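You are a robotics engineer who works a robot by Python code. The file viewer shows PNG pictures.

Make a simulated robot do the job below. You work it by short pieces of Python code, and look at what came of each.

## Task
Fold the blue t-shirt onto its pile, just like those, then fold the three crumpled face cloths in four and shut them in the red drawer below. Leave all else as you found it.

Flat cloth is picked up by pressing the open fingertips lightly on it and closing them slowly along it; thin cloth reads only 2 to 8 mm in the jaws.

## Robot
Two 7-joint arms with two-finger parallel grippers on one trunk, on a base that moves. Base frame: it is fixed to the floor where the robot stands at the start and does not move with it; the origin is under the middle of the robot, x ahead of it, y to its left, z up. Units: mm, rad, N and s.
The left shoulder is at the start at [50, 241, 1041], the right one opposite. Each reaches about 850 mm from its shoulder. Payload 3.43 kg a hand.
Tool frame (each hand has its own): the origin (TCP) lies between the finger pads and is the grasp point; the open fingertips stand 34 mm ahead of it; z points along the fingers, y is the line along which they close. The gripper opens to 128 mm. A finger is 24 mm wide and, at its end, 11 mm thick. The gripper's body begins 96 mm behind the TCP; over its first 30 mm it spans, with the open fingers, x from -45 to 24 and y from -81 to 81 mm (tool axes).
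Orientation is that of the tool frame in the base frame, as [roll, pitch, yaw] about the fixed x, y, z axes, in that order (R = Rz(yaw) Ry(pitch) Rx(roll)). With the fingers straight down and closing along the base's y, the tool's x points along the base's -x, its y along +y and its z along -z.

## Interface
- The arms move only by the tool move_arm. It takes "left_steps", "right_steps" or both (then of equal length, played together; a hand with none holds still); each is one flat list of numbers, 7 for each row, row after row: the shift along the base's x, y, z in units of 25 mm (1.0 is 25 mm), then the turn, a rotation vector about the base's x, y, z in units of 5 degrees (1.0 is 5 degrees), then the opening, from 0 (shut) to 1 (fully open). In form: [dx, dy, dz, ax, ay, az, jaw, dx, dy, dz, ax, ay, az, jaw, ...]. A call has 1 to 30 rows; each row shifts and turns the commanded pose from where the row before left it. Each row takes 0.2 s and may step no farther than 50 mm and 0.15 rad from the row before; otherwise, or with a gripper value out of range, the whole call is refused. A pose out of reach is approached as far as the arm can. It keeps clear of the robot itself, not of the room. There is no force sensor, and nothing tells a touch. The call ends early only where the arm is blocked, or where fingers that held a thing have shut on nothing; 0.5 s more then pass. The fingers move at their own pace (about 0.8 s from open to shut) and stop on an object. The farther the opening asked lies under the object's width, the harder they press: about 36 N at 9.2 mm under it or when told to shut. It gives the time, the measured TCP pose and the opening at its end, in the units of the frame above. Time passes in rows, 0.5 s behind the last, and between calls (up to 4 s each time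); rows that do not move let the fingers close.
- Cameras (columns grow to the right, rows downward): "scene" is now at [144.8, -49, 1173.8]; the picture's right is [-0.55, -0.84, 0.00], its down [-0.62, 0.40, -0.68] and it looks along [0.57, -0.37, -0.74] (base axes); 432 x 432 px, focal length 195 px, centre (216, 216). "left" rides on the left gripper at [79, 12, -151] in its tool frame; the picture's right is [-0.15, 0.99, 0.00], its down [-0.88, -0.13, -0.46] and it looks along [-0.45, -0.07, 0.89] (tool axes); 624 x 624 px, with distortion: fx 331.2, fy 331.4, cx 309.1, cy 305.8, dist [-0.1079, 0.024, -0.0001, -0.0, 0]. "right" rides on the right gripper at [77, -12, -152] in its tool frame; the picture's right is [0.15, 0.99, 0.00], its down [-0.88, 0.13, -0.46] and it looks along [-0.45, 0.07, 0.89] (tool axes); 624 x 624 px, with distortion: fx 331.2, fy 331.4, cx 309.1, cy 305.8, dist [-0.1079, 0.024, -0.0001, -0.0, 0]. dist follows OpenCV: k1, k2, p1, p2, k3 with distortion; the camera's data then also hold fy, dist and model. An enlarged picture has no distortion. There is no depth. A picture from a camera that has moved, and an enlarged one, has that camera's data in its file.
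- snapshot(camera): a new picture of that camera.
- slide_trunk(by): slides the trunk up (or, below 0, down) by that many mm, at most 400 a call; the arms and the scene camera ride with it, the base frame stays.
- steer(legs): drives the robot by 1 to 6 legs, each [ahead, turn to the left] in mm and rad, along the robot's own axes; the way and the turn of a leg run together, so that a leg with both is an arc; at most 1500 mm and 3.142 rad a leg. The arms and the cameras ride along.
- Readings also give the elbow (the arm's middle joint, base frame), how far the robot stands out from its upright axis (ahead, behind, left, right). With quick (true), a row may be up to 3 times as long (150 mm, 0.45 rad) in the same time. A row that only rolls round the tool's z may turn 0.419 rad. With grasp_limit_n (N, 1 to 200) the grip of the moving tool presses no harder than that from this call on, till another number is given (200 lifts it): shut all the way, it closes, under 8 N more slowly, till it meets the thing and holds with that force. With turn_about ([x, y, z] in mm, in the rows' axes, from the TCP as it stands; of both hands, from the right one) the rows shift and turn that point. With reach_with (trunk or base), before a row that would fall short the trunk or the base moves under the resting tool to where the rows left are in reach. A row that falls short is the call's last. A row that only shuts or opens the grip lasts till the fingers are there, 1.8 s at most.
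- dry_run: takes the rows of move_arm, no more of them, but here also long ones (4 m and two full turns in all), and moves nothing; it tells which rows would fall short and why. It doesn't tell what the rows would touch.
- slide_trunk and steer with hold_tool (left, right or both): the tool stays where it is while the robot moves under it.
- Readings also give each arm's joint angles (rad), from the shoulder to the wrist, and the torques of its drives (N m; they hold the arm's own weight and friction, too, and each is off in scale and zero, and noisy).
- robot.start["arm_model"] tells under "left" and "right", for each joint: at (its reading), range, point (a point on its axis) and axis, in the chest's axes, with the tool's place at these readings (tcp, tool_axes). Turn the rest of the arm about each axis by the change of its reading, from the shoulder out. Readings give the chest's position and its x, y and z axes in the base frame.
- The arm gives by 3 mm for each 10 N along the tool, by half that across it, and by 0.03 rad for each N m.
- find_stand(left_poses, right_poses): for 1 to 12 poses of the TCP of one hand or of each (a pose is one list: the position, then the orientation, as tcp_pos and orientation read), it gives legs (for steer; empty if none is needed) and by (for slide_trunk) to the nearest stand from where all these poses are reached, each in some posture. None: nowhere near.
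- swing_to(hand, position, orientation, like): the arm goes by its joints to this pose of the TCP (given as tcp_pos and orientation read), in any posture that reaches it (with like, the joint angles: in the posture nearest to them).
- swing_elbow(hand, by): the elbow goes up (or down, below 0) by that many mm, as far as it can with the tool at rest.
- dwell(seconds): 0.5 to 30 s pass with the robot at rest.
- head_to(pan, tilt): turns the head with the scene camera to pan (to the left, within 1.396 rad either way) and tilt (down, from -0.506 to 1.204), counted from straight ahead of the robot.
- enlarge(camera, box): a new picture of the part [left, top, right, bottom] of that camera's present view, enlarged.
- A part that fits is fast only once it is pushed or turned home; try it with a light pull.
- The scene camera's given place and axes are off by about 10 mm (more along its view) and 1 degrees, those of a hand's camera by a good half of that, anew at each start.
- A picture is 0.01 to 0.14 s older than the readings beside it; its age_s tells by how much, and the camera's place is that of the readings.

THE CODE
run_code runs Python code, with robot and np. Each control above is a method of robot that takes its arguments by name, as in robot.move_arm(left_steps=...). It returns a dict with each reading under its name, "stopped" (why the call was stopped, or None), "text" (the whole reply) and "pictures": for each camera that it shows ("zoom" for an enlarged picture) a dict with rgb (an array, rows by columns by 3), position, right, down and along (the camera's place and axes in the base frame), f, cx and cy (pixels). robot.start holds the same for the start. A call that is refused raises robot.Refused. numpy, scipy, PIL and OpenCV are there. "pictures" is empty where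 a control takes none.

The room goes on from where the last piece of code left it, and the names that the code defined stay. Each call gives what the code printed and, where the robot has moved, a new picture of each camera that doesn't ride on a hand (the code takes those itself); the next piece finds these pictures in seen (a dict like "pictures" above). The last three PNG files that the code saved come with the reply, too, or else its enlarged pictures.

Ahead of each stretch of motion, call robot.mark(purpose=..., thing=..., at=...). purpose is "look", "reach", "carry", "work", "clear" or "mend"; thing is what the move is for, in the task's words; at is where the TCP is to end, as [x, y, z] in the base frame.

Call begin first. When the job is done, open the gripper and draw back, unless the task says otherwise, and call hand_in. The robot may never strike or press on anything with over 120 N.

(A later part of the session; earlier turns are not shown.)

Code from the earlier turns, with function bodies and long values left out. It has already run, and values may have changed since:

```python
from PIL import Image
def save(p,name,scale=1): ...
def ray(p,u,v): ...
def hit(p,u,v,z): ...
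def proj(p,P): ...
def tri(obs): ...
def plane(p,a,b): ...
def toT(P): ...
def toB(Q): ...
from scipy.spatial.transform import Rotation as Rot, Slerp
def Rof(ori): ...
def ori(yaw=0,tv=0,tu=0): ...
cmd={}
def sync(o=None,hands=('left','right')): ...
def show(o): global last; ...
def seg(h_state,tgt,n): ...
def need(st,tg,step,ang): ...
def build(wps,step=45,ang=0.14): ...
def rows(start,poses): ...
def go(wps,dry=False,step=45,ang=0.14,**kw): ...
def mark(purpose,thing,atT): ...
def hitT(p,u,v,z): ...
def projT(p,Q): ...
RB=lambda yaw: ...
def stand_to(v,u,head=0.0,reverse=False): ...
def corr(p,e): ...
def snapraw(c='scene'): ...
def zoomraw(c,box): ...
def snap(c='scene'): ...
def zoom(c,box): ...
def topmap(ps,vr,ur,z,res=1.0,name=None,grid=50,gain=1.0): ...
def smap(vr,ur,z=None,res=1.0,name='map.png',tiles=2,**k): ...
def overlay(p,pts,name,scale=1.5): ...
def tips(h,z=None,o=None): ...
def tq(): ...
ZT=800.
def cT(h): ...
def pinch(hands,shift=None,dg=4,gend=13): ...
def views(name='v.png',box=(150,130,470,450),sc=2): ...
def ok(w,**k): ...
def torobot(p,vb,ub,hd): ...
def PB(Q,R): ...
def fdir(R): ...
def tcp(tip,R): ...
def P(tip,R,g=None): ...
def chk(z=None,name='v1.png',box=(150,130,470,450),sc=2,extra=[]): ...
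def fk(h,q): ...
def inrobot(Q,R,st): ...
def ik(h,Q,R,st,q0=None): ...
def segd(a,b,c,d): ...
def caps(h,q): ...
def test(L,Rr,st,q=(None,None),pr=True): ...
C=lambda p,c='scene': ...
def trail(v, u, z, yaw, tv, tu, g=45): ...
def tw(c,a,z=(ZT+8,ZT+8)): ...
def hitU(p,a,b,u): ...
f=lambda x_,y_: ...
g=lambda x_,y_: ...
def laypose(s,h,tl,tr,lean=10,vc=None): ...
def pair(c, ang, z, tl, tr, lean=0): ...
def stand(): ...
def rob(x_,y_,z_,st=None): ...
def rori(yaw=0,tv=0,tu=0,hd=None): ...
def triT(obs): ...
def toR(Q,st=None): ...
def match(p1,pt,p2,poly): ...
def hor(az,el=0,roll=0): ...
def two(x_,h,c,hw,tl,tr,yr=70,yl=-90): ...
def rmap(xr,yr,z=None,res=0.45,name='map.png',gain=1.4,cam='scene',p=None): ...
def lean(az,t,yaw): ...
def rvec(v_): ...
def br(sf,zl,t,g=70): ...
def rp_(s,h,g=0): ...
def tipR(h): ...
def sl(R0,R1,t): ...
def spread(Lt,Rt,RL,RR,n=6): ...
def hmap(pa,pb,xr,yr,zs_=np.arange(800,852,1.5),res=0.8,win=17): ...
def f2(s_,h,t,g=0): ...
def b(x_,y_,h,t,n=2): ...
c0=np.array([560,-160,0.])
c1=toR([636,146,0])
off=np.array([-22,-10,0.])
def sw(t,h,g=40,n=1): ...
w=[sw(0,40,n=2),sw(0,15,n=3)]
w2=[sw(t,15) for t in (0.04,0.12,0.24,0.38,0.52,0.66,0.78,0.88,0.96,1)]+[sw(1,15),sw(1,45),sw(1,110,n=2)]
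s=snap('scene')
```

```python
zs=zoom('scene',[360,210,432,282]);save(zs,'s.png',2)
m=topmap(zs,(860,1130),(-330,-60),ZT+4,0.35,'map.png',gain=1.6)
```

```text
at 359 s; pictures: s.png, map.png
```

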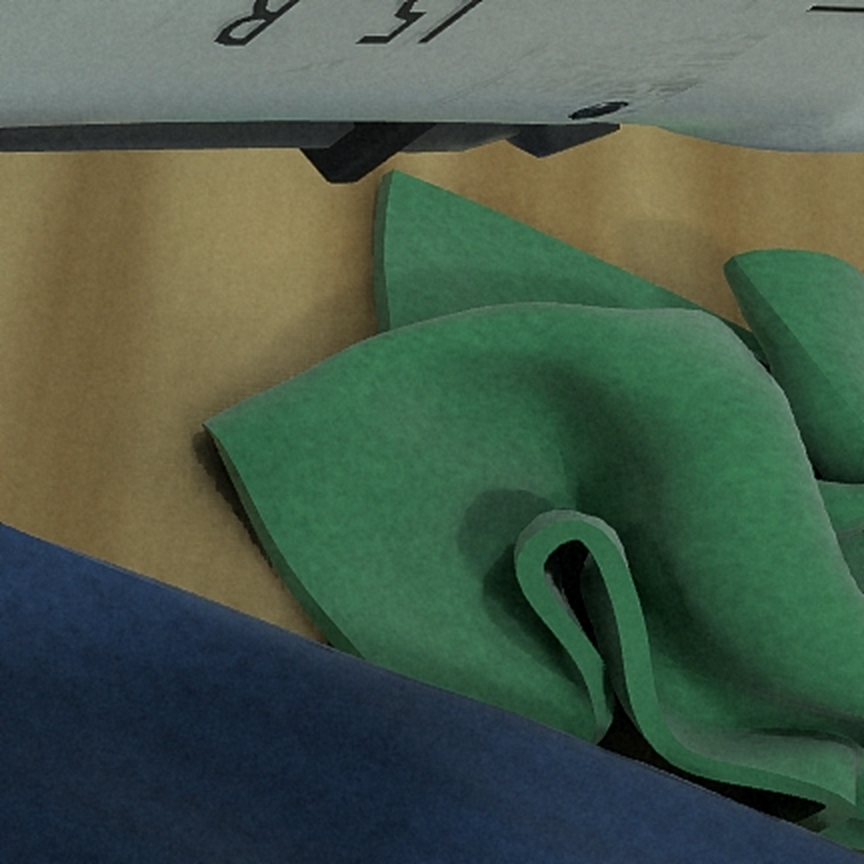

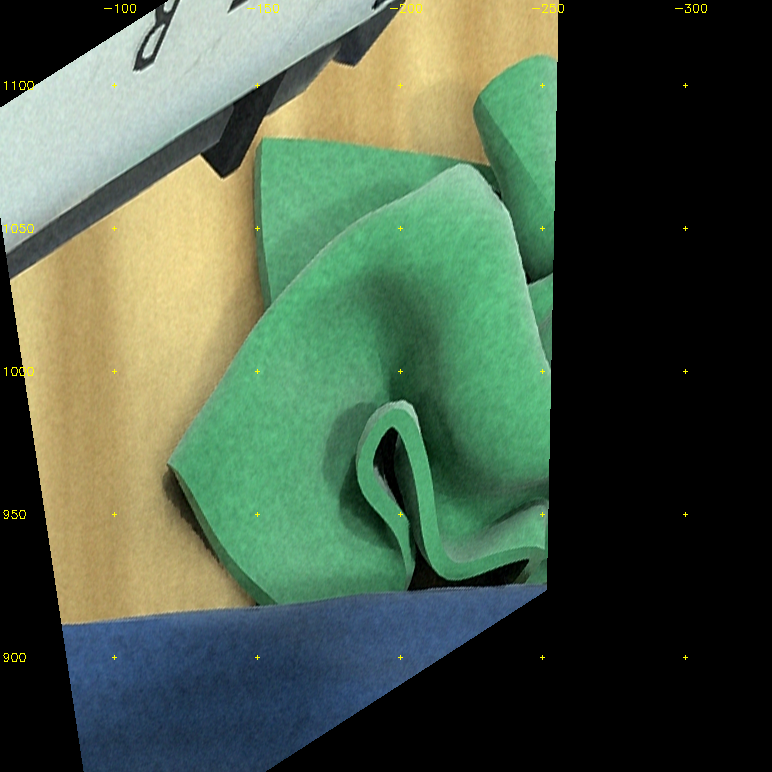

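```python
w=[dict(right=P([760,-20,935],ori(180,0),34)),dict(right=P([922,-178,895],ori(180,0),34))]
if ok(w+[dict(right=P([918,-178,801],ori(180,0),34))]):
    mark('reach','green face cloth',[922,-178,929])
    o=go(w)
    r=snap('right');save(r,'r.png')
    zr=zoom('right',[190,120,450,380])
    m=topmap(zr,(860,1030),(-290,-90),ZT+4,0.25,'map.png',gain=1.6)
```

```text
14 rows every row is in reach
t 361.5 stopped: None
  left T [ 588.1  491.2 1017.3] err [-0.2  1.4  0.3] gap 26.2 q [1.85, 1.52, -2.06, 2.2, 1.71, -0.35, -0.29] elb [  93.5  549.3 1191. ]
  right T [ 922.5 -176.8  929. ] err [0.5 1.2 0. ] gap 34.0 q [1.17, 1.5, -1.23, 1.7, -1.6, 1.52, 0.77] elb [ 694.3 -370.5 1181. ]
  base T [319.6  41.2] head 0.574 chest z 1190.2 out [510.0, 280.0, 610.0, 600.0]
at 361 s; pictures: scene, r.png, map.png
```

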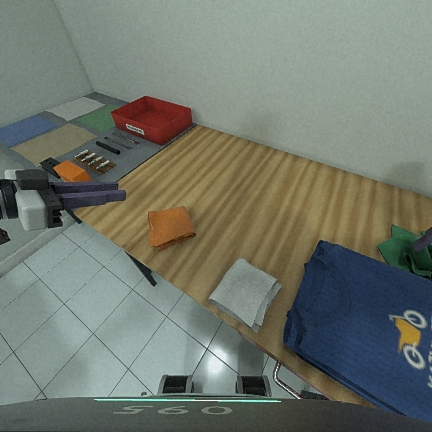

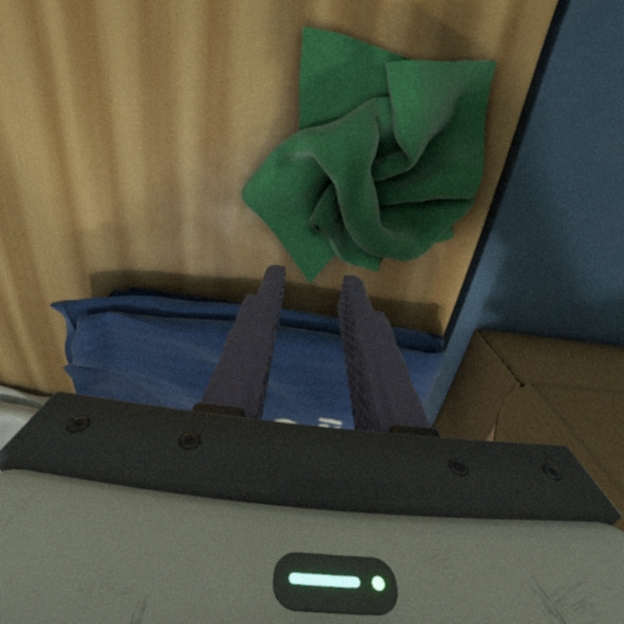

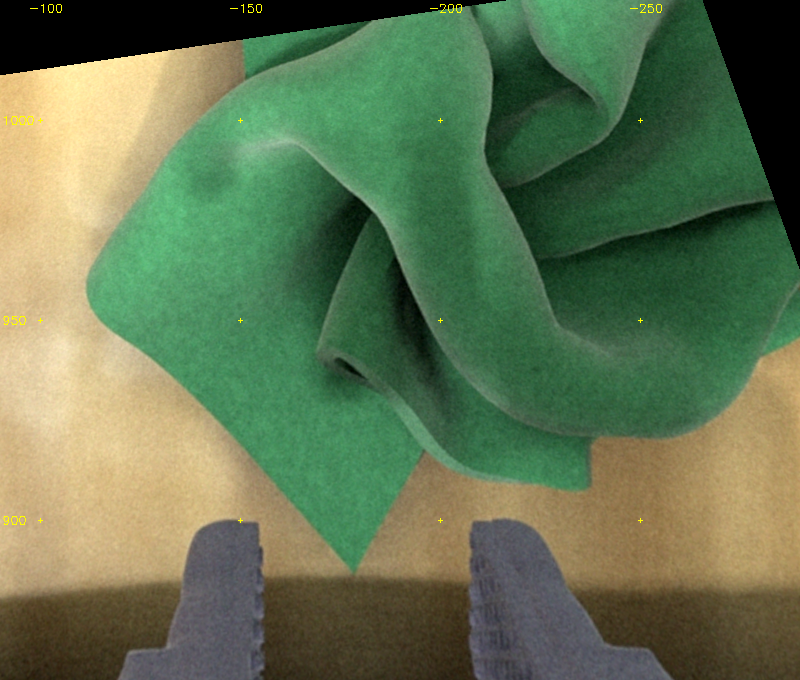

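```python
zr=zoom('right',[250,0,430,180])
m=topmap(zr,(980,1110),(-260,-110),ZT+4,0.2,'map.png',gain=1.6)
w=[dict(right=P([1056,-170,880],ori(225,0),30)),dict(right=P([1058,-169,801],ori(225,0),30))]
ok(w)
```

```text
8 rows every row is in reach
at 361 s; pictures: scene, map.png
```

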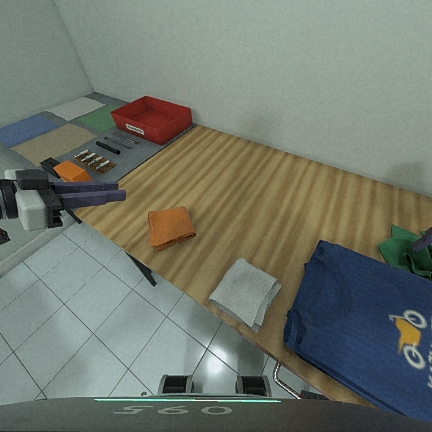

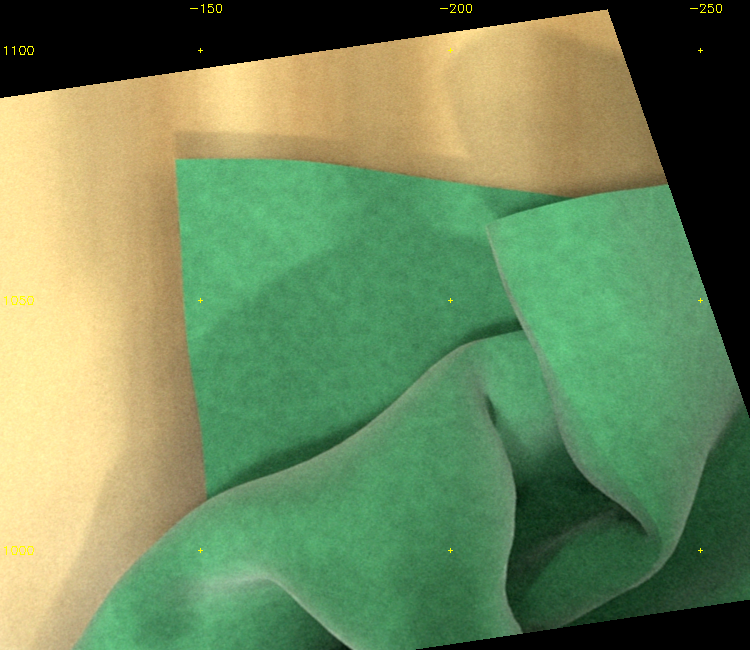

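```python
R=ori(223,0)
w=[dict(right=P([1020,-168,885],ori(210,0),31)),dict(right=P([1057,-166,835],R,31)),dict(right=P([1057,-166,801],R,31),n=3)]
if ok(w):
    mark('reach','green face cloth',[1057,-166,835])
    o=go(w)
    e=toT(o['right_tcp_pos'])[2]-cT('right')[2];print('press',e)
    if e>1.2:
        o=pinch(['right'])
    zr=zoom('right',[190,150,450,410]);save(zr,'r.png',1.4)
```

```text
9 rows every row is in reach
t 363.7 stopped: None
  left T [ 587.6  491.3 1017.4] err [-0.7  1.6  0.4] gap 26.2 q [1.84, 1.52, -2.06, 2.2, 1.71, -0.35, -0.29] elb [  93.5  549.3 1191. ]
  right T [1057.5 -164.6  838. ] err [0.5 1.4 3. ] gap 31.0 q [1.2, 0.99, -1.31, 0.78, -1.68, 1.4, -0.4] elb [ 775.5 -247.3 1129. ]
  base T [319.6  41.2] head 0.574 chest z 1191.2 out [600.0, 280.0, 610.0, 640.0]
press 3.0
t 366.4 stopped: None
  left T [ 587.5  491.3 1017.4] err [-0.8  1.5  0.4] gap 26.2 q [1.84, 1.52, -2.06, 2.2, 1.71, -0.35, -0.29] elb [  93.5  549.3 1191. ]
  right T [1057.4 -164.5  838.4] err [0.4 1.5 3.4] gap 0.0 q [1.2, 1.0, -1.31, 0.8, -1.68, 1.4, -0.39] elb [ 775.  -248.6 1129. ]
  base T [319.6  41.2] head 0.574 chest z 1191.1 out [600.0, 280.0, 610.0, 640.0]
at 366 s; pictures: scene, r.png
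```

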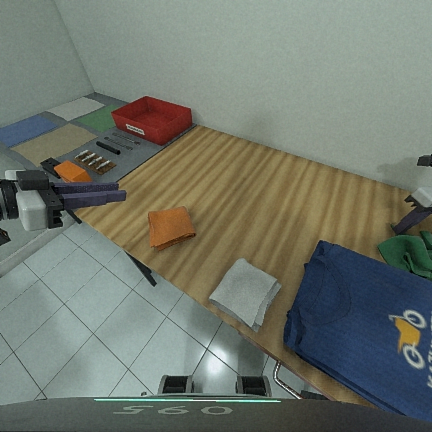

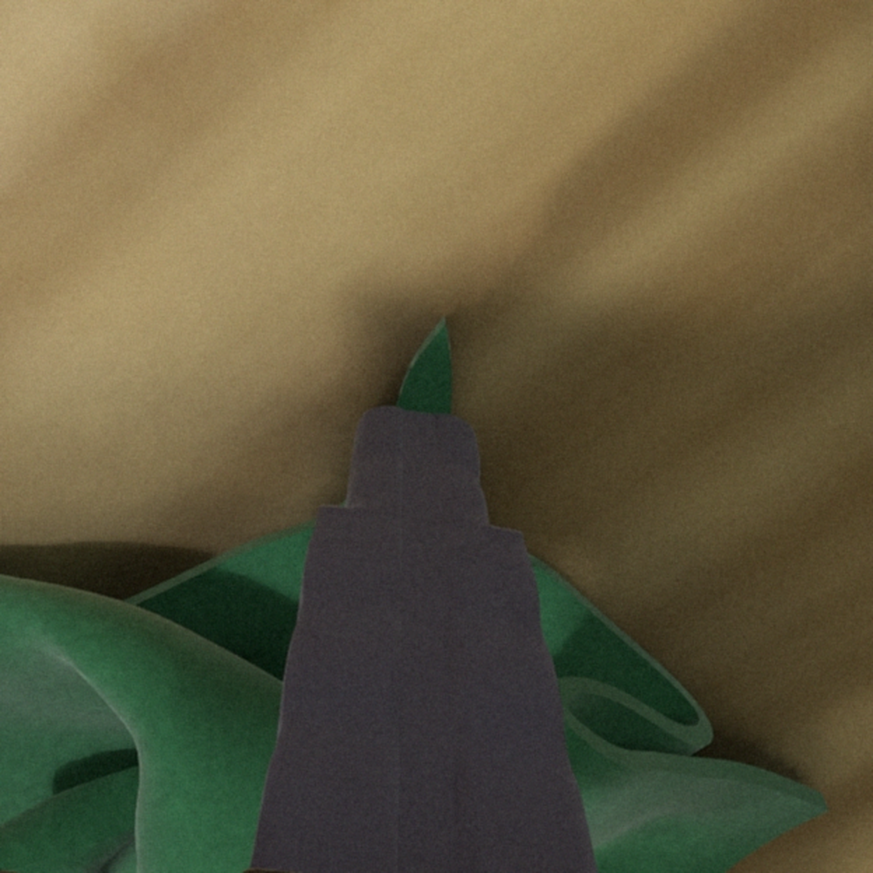

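```python
mark('mend','green face cloth',[1052,-171,862])
o=go([dict(right=P([1057,-166,812],R,0)),dict(right=P([1054,-169,828],R,40),n=2)])
zr=zoom('right',[190,150,450,410]);save(zr,'r.png',1.4)
m=topmap(zr,(990,1110),(-240,-110),ZT+4,0.2,'map.png',gain=1.6)
zs=zoom('scene',[360,200,432,272]);save(zs,'s.png',2)
```

```text
t 367.6 stopped: None
  left T [ 588.1  491.1 1017.4] err [-0.2  1.3  0.4] gap 26.2 q [1.84, 1.52, -2.06, 2.2, 1.71, -0.35, -0.29] elb [  93.5  549.3 1191. ]
  right T [1054.3 -167.7  862.5] err [0.3 1.3 0.5] gap 40.0 q [1.23, 1.04, -1.3, 0.87, -1.69, 1.44, -0.36] elb [ 770.8 -261.4 1139. ]
  base T [319.6  41.2] head 0.574 chest z 1191.1 out [600.0, 280.0, 610.0, 640.0]
at 368 s; pictures: scene, r.png, map.png, s.png
```

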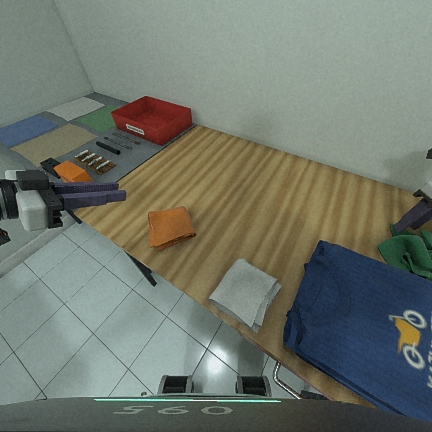

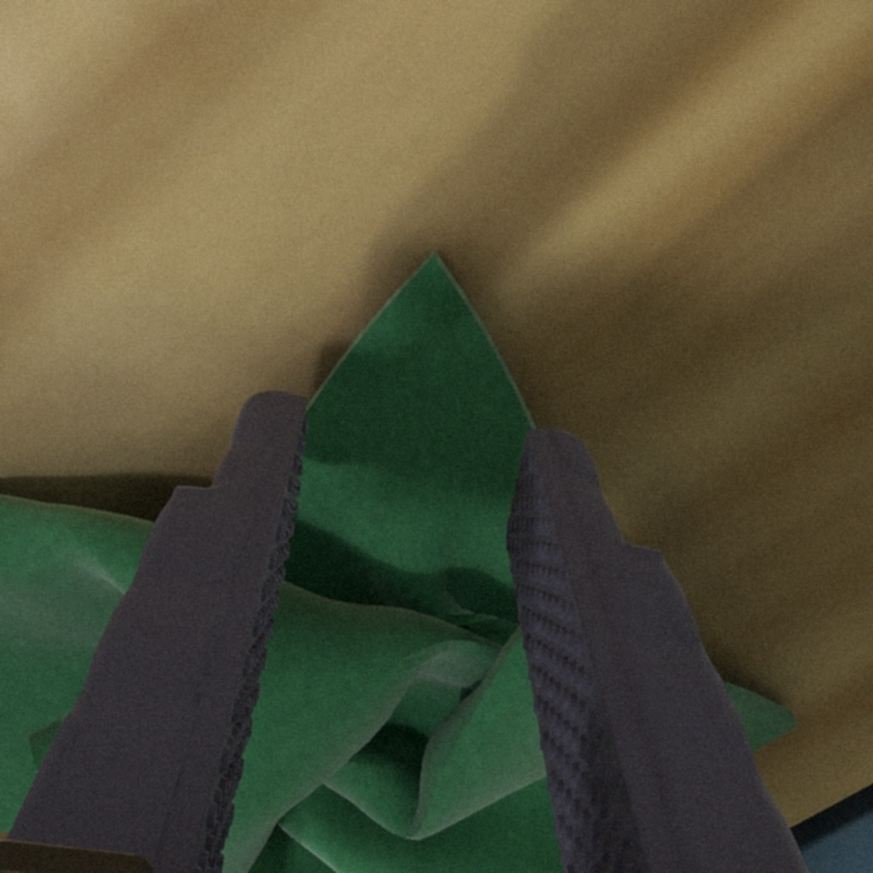

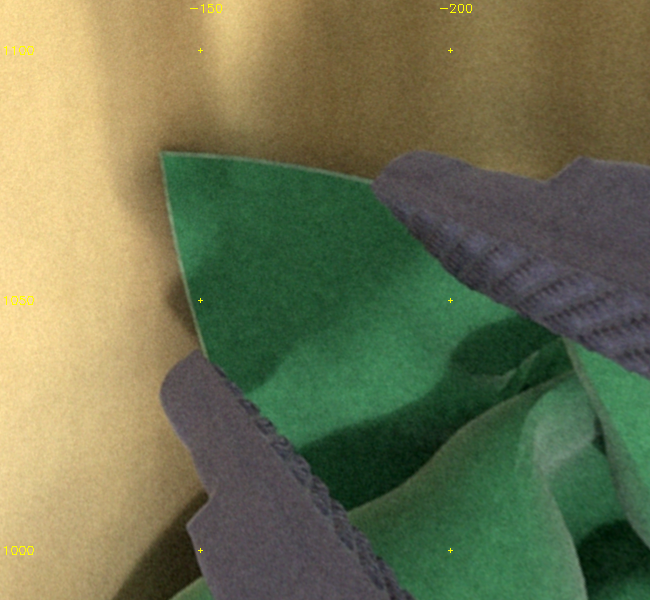

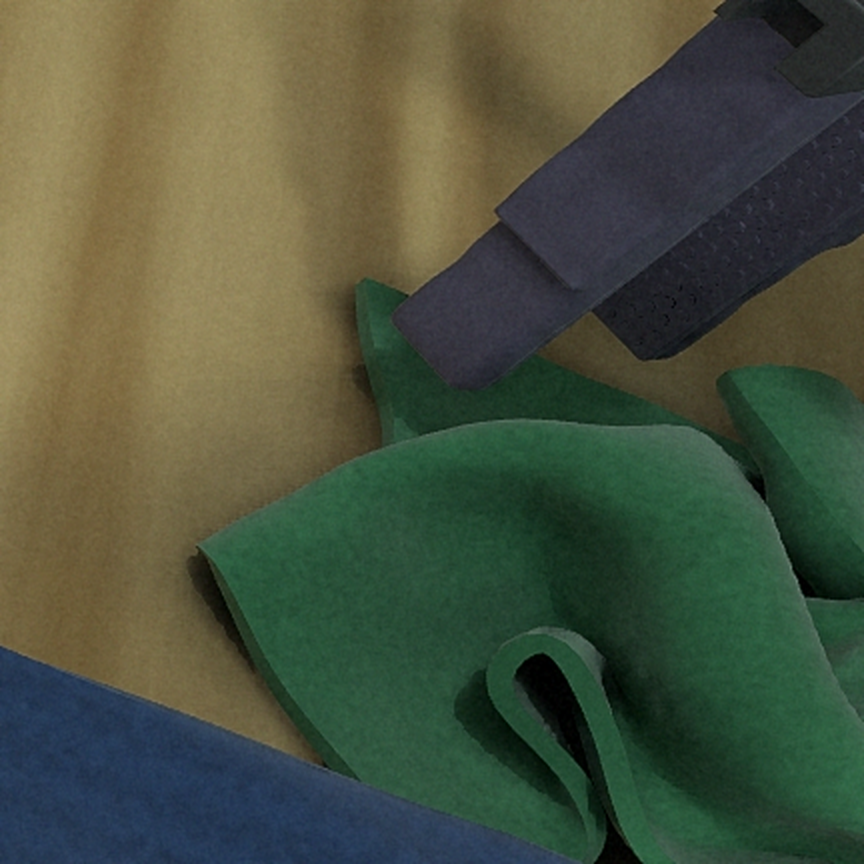

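```python
R=ori(225,0)
mark('mend','green face cloth',[1050,-174,835])
o=go([dict(right=P([1050,-174.5,814],R,43)),dict(right=P([1050,-174.5,801.3],R,43),n=2)])
o=pinch(['right'])
zr=zoom('right',[190,150,450,410]);save(zr,'r.png',1.4)
```

```text
t 368.5 stopped: None
  left T [ 587.4  491.3 1017.6] err [-0.9  1.6  0.6] gap 26.2 q [1.84, 1.52, -2.06, 2.2, 1.71, -0.35, -0.29] elb [  93.5  549.3 1192. ]
  right T [1049.9 -173.3  838.3] err [-0.1  1.2  3. ] gap 43.0 q [1.18, 1.04, -1.3, 0.87, -1.67, 1.39, -0.41] elb [ 768.5 -263.5 1130. ]
  base T [319.6  41.2] head 0.574 chest z 1191.3 out [590.0, 280.0, 610.0, 650.0]
t 377.3 stopped: None
  left T [ 587.6  491.3 1017.4] err [-0.7  1.6  0.4] gap 26.2 q [1.84, 1.52, -2.06, 2.2, 1.71, -0.35, -0.29] elb [  93.5  549.3 1191. ]
  right T [1050.1 -172.6  838.2] err [0.1 1.9 2.9] gap 6.2 q [1.18, 1.05, -1.3, 0.88, -1.67, 1.38, -0.4] elb [ 768.  -264.8 1130. ]
  base T [319.6  41.2] head 0.574 chest z 1191.1 out [590.0, 280.0, 610.0, 650.0]
at 377 s; pictures: scene, r.png
```

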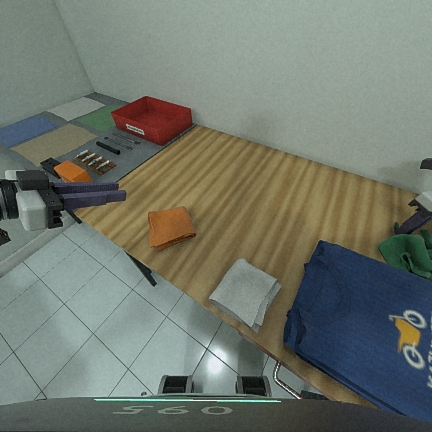

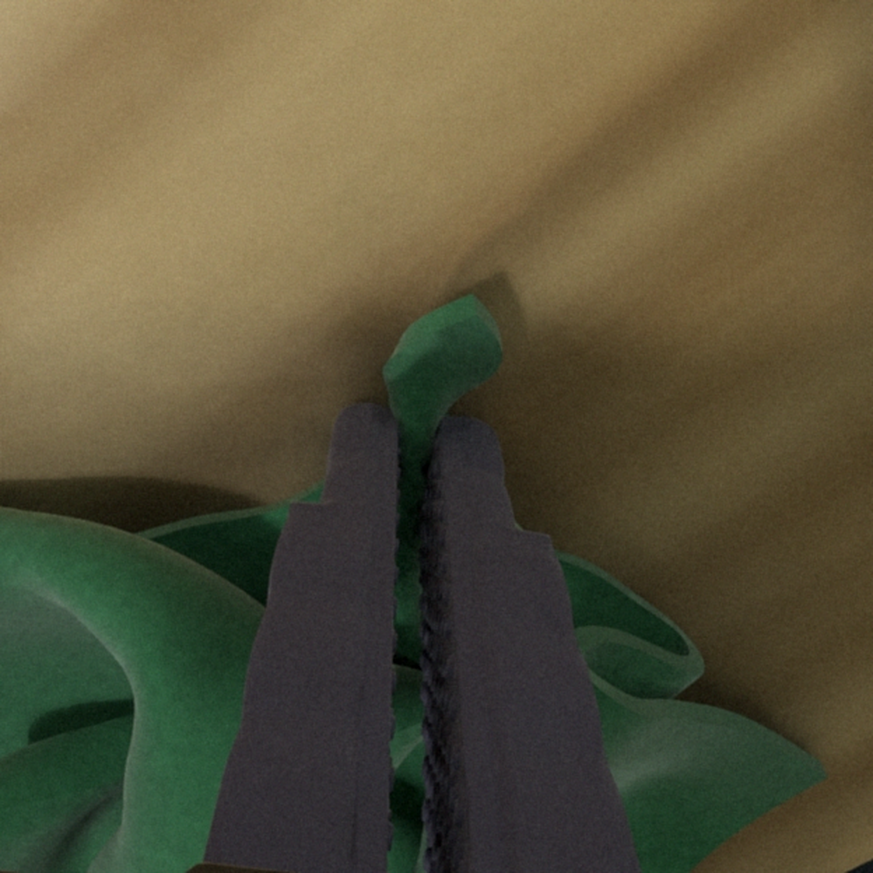

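```python
w=[dict(right=P([1048,-165,835],ori(225,0),0)),dict(right=P([1040,-115,920],ori(222,4),0)),dict(right=P([1010,-20,1040],ori(215,8),0)),
   dict(right=P([935,130,1150],ori(205,10),0),left=P(rob(505,175,1000),hor(-52,-18),26)),
   dict(right=P(rob(555,-55,1195),rori(160,12),0),left=P(rob(520,140,1000),hor(-58,-8),26),n=7)]
if ok(w):
    mark('carry','green face cloth',rob(548,-55,1228))
    o=go(w)
```

```text
20 rows every row is in reach
t 381.8 stopped: None
  left T [ 649.1  456.7 1005.1] err [-0.7  1.3  0.4] gap 26.2 q [0.65, 1.23, -0.99, 1.92, 2.88, -0.38, -1.74] elb [ 144.3  555.3 1102. ]
  right T [ 810.   293.3 1228.3] err [0.4 0.8 0. ] gap 4.4 q [2.09, 0.15, -1.54, 1.0, -1.35, 1.8, 1.23] elb [ 732.    -9.7 1346. ]
  base T [319.6  41.2] head 0.574 chest z 1190.8 out [610.0, 280.0, 600.0, 330.0]
at 382 s; pictures: scene
```

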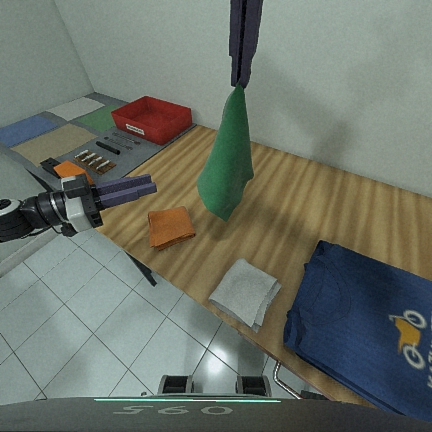

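```python
zs=zoom('scene',[160,70,320,230]);save(zs,'s.png',2)
zr=zoom('right',[200,140,440,380]);save(zr,'r.png',1.4)
zl=zoom('left',[120,80,440,400]);save(zl,'l.png',1.4)
```

```text
at 384 s; pictures: s.png, r.png, l.png
```

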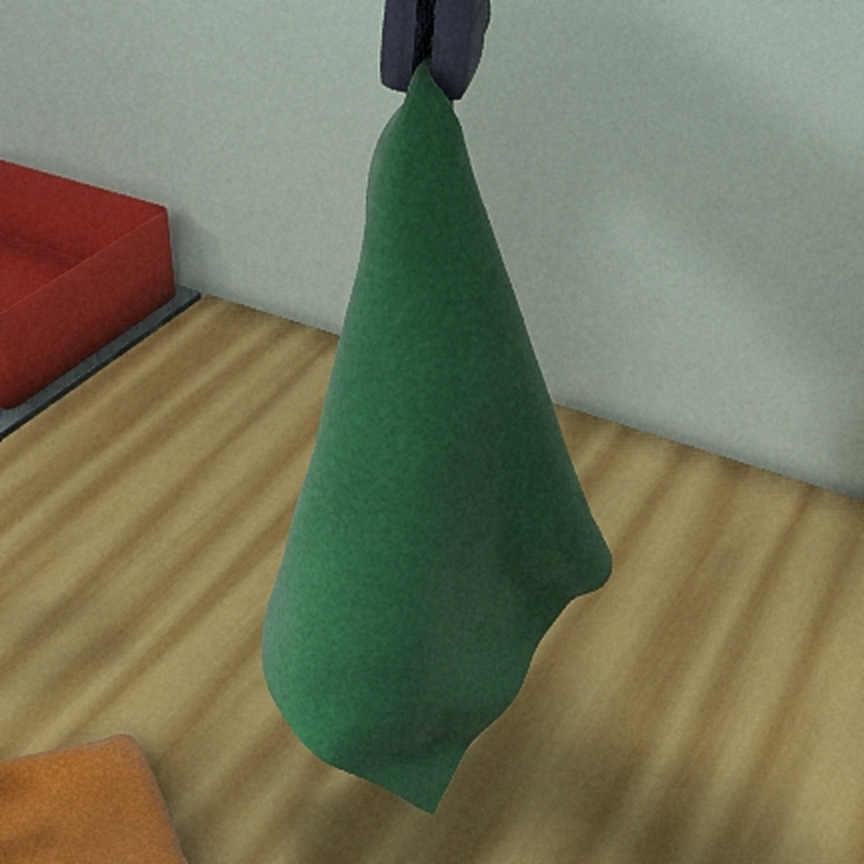

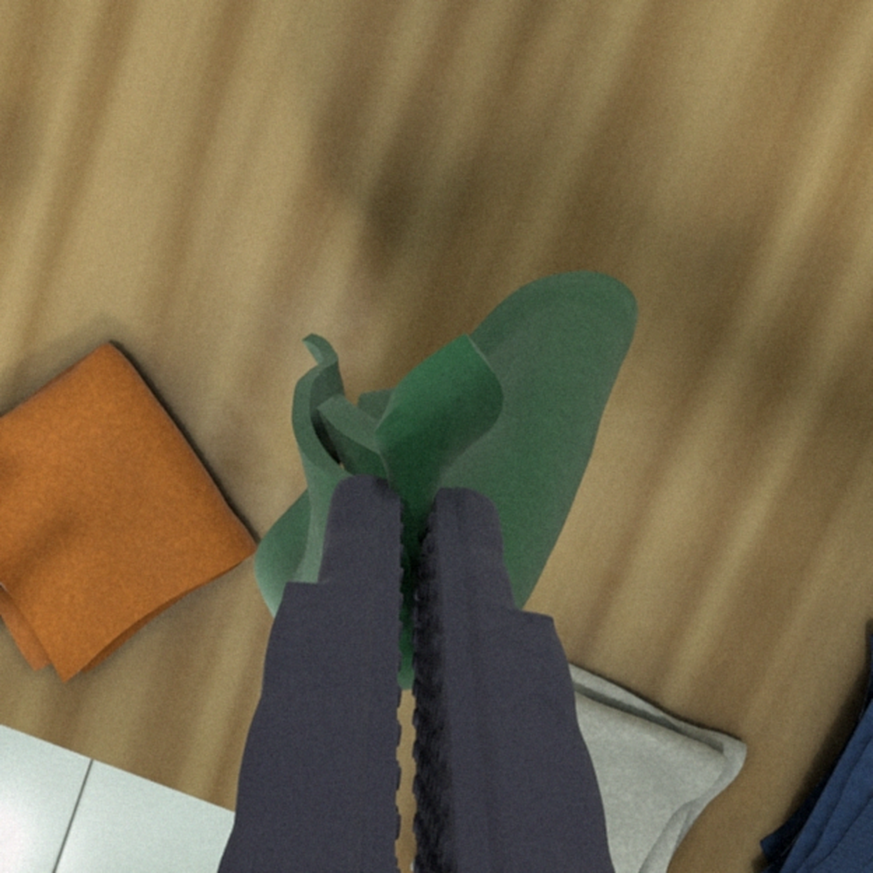

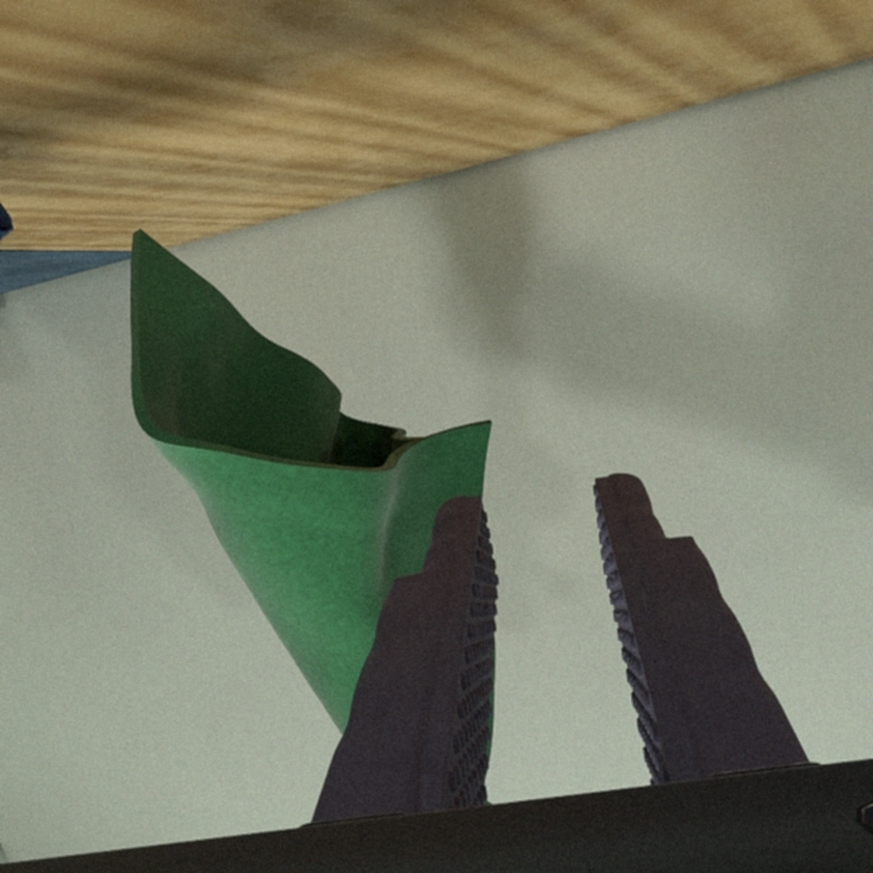

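```python
B,res=triT([(zr,305/1.4,338/1.4),(zl,490/1.4,422/1.4)]);print('B',toR(B),res)
z2=zoom('right',[265,215,335,305]);save(z2,'r.png',1.4)
z3=zoom('left',[225,200,325,300]);im=np.clip(255*(z3['rgb']/255.)**.6,0,255).astype(np.uint8);Image.fromarray(im).resize((873,873)).save('l.png')
A,res=triT([(zr,360/1.4,397/1.4),(zl,403/1.4,430/1.4)]);print('A?',toR(A),res)
print(tipR('right'))
for pt in [(440,434),(400,455),(385,467),(300,463),(200,447)]:
    X,res=match(zl,(pt[0]/1.4,pt[1]/1.4),zr,np.array([(305,338),(322,365),(300,400),(305,490),(275,520),(255,565),(275,615)])/1.4);print(pt,toR(X),np.round(res,1))
```

```text
B [593.1 -16.  988.5] [0.2, 0.2]
A? [564.7 -32.4 986. ] [5.2, 5.2]
[ 555.  -55. 1195.]
(440, 434) [565.5  -8.7 988.2] [0. 0.]
(400, 455) [545.2  -6.1 992.7] [0.1 0.1]
(385, 467) [532.7   7.7 994.1] [0. 0.]
(300, 463) [498.5  16.6 984.8] [0.1 0.1]
(200, 447) [480.1  18.1 970.1] [13.7 13.7]
at 387 s; pictures: r.png, l.png
```

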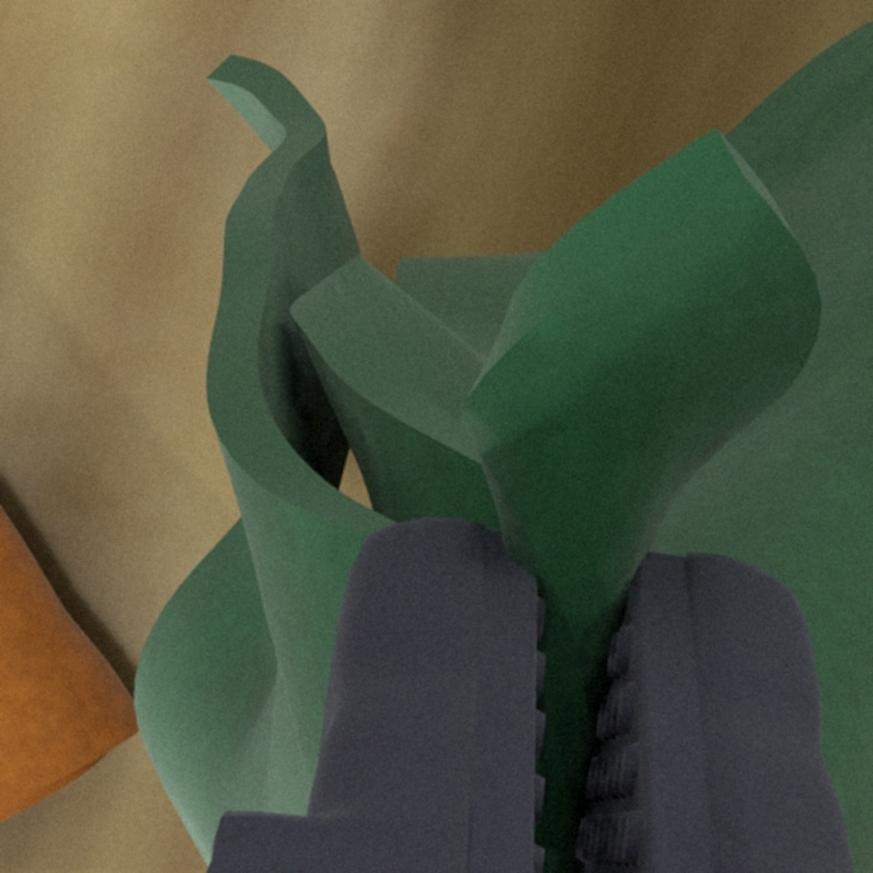

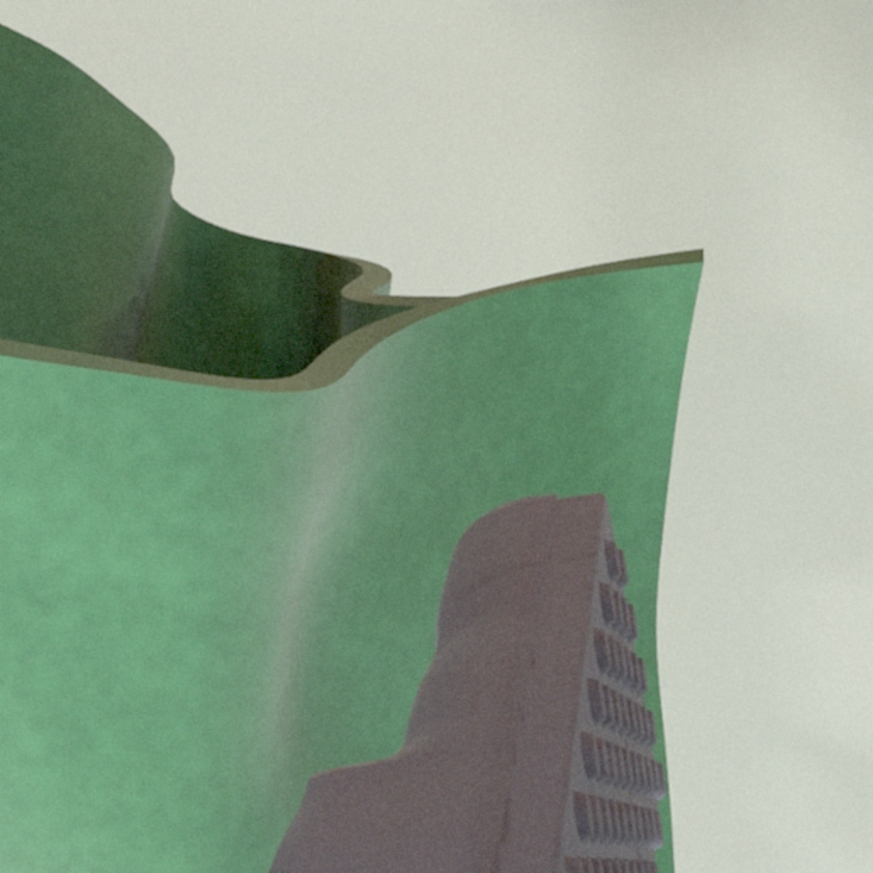

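```python
w=[dict(right=P(rob(585,-55,1195),rori(260,12),0),left=P(rob(538,45,1001),hor(-86,-4),26),n=14)]
w2=w+[dict(left=P(rob(538,-47,1001),hor(-86,-4),26))]
if ok(w2):
    mark('carry','green face cloth',rob(578,-55,1228))
    o=go(w)
```

```text
17 rows every row is in reach
t 390.5 stopped: None
  left T [ 726.   400.1 1003.8] err [-0.6  1.9  0.4] gap 26.2 q [0.8, 0.68, -0.84, 1.33, 2.46, -1.08, -1.51] elb [ 290.8  528.1 1027. ]
  right T [ 835.2  309.4 1228.2] err [ 0.4  0.6 -0.1] gap 4.4 q [2.05, 0.06, -1.49, 0.78, -1.44, 1.82, -0.65] elb [ 722.2   17.7 1336. ]
  base T [319.6  41.2] head 0.574 chest z 1191.3 out [620.0, 280.0, 500.0, 300.0]
at 391 s; pictures: scene
```

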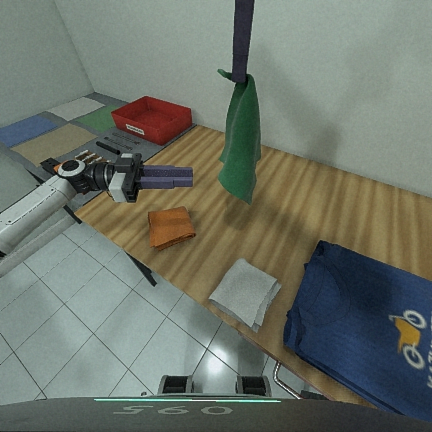

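```python
zs=zoom('scene',[180,110,290,220]);save(zs,'s.png',2)
zr=zoom('right',[220,150,420,350]);save(zr,'r.png',1.4)
zl=zoom('left',[220,150,420,350]);im=np.clip(255*(zl['rgb']/255.)**.65,0,255).astype(np.uint8);Image.fromarray(im).resize((873,873)).save('l.png')
```

```text
at 392 s; pictures: s.png, r.png, l.png
```

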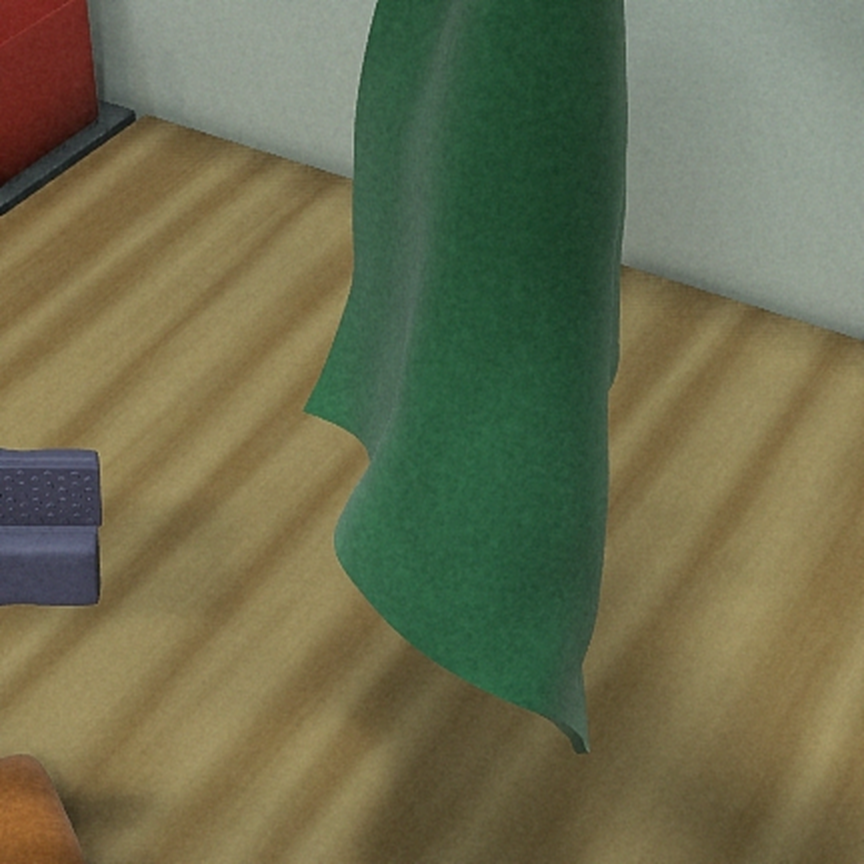

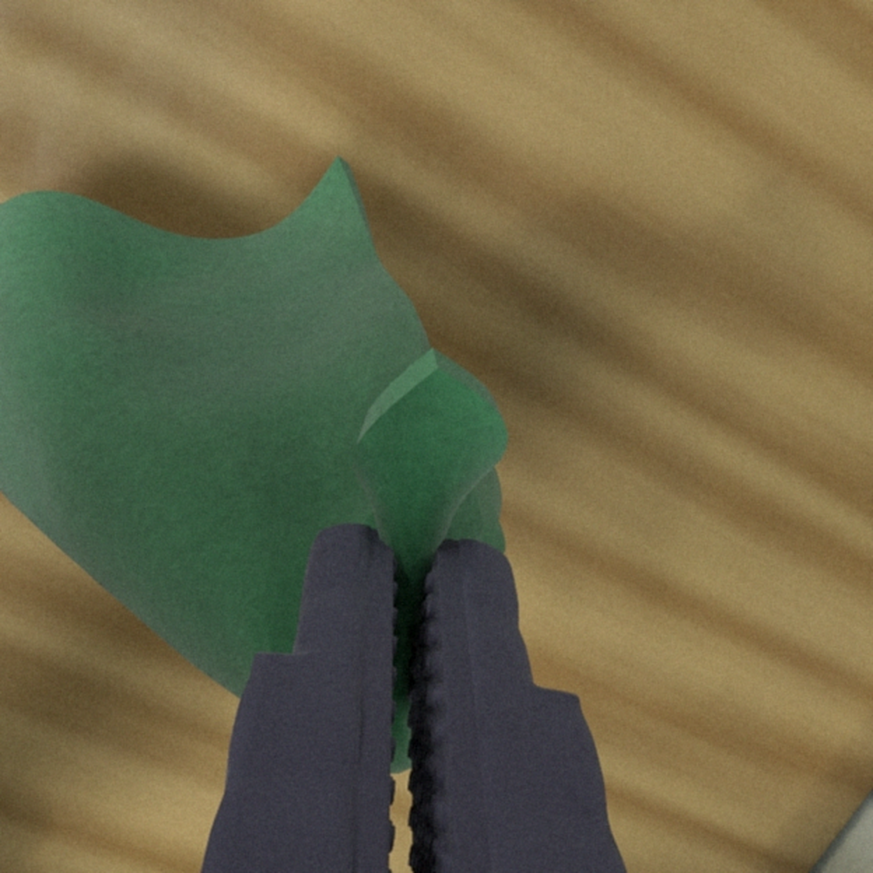

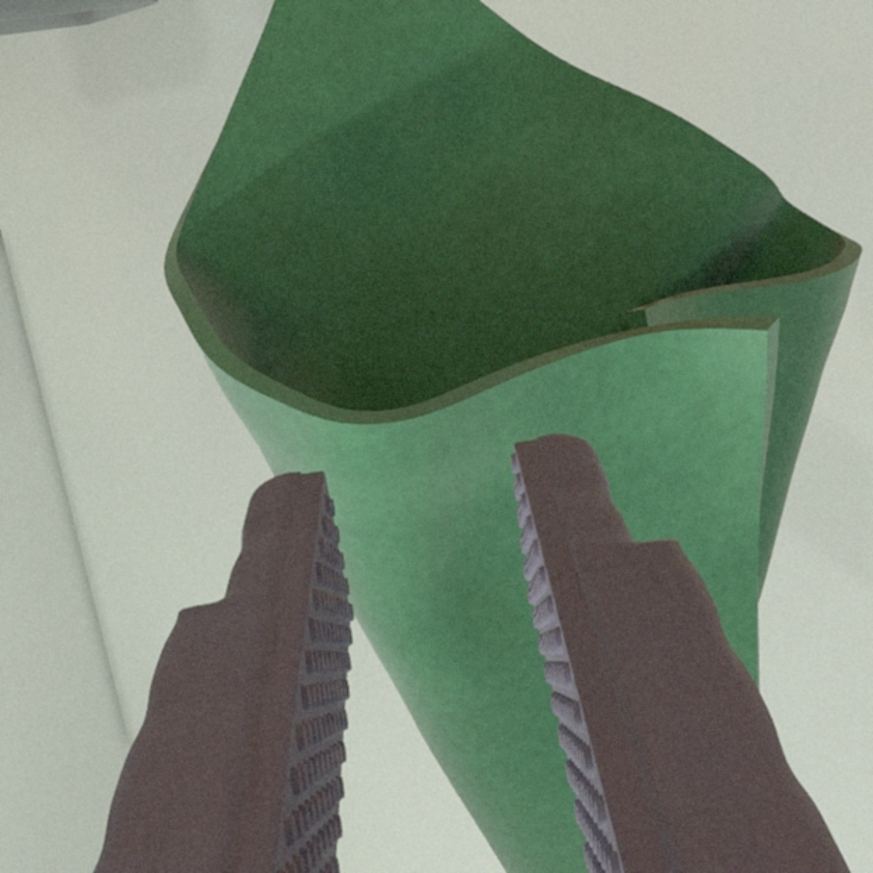

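```python
B,res=triT([(zs,304/2,410/2),(zr,340/1.4,158/1.4),(zl,775/1.4,325/1.4)]);print('B',toR(B),res)
polyR=np.array([(340,158),(318,190),(290,218),(255,234),(215,239),(170,232),(110,208),(50,191),(0,203)])/1.4
for pt in [(740,323),(700,324),(640,333),(560,355),(480,390),(400,415)]:
    X,res=match(zl,(pt[0]/1.4,pt[1]/1.4),zr,polyR);print(pt,toR(X),np.round(res,1))
polyS=np.array([(304,410),(325,360),(350,290),(353,200),(356,110)])/2
for pt in [(772,400),(765,480),(760,560)]:
    X,res=match(zl,(pt[0]/1.4,pt[1]/1.4),zs,polyS);print('edge',pt,toR(X),np.round(res,1))
for z in (985,995,1005): print('A ray',toR(hitT(zl,640/1.4,312/1.4,z)))
```

```text
B [612.3 -15.4 991.6] [0.6, 1.4, 1.8]
(740, 323) [606.3 -23.6 991.1] [0.1 0.1]
(700, 324) [600.  -29.  991.1] [0.1 0.1]
(640, 333) [588.8 -33.  991.6] [0.1 0.1]
(560, 355) [572.6 -32.  993.2] [0. 0.]
(480, 390) [555.5 -25.2 996. ] [0.1 0.1]
(400, 415) [539.3 -19.2 996.9] [0.1 0.1]
edge (772, 400) [ 610.5  -19.6 1005.9] [0. 0.]
edge (765, 480) [ 610.1  -25.2 1023.3] [0. 0.]
edge (760, 560) [ 609.7  -30.3 1042.1] [0.1 0.1]
A ray [586.3 -18.4 985. ]
A ray [597.8 -74.8 995. ]
A ray [ 609.4 -131.1 1005. ]
at 392 s; pictures: none, as the robot has not moved
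```

```python
RR=Rot.from_euler('z',44,degrees=True)*cmd['right'][1]
w=[dict(right=P(rob(560,-68,1195),RR,0),left=P(rob(551,20,1004),hor(-87,-4),28),n=8)]
if ok(w+[dict(left=P(rob(553,-45,1004),hor(-87,-4),28))]):
    mark('carry','green face cloth',rob(555,-72,1228))
    o=go(w)
```

```text
10 rows every row is in reach
t 396.8 stopped: None
  left T [ 751.6  386.5 1006.9] err [-0.   1.9  0.5] gap 29.2 q [0.85, 0.6, -0.86, 1.26, 2.42, -1.08, -1.5] elb [ 317.2  520.1 1026. ]
  right T [ 825.7  282.  1227.8] err [ 0.5  0.7 -0.5] gap 4.6 q [2.0, 0.23, -1.38, 0.98, -1.37, 1.82, -1.33] elb [ 754.4  -28.2 1321. ]
  base T [319.6  41.2] head 0.574 chest z 1191.3 out [610.0, 280.0, 480.0, 360.0]
at 397 s; pictures: scene
```

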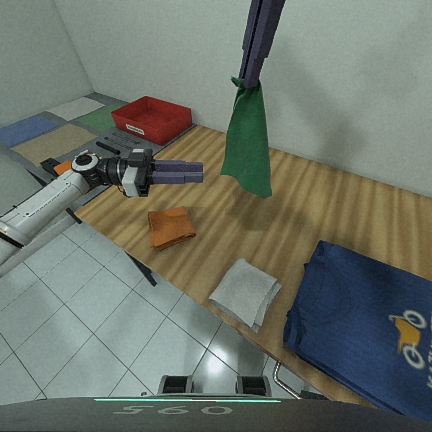

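```python
zs=zoom('scene',[180,125,270,215]);save(zs,'s.png',2)
zr=zoom('right',[220,150,420,350]);save(zr,'r.png',1.4)
zl=zoom('left',[220,150,420,350]);im=np.clip(255*(zl['rgb']/255.)**.65,0,255).astype(np.uint8);Image.fromarray(im).resize((873,873)).save('l.png')
```

```text
at 398 s; pictures: s.png, r.png, l.png
```

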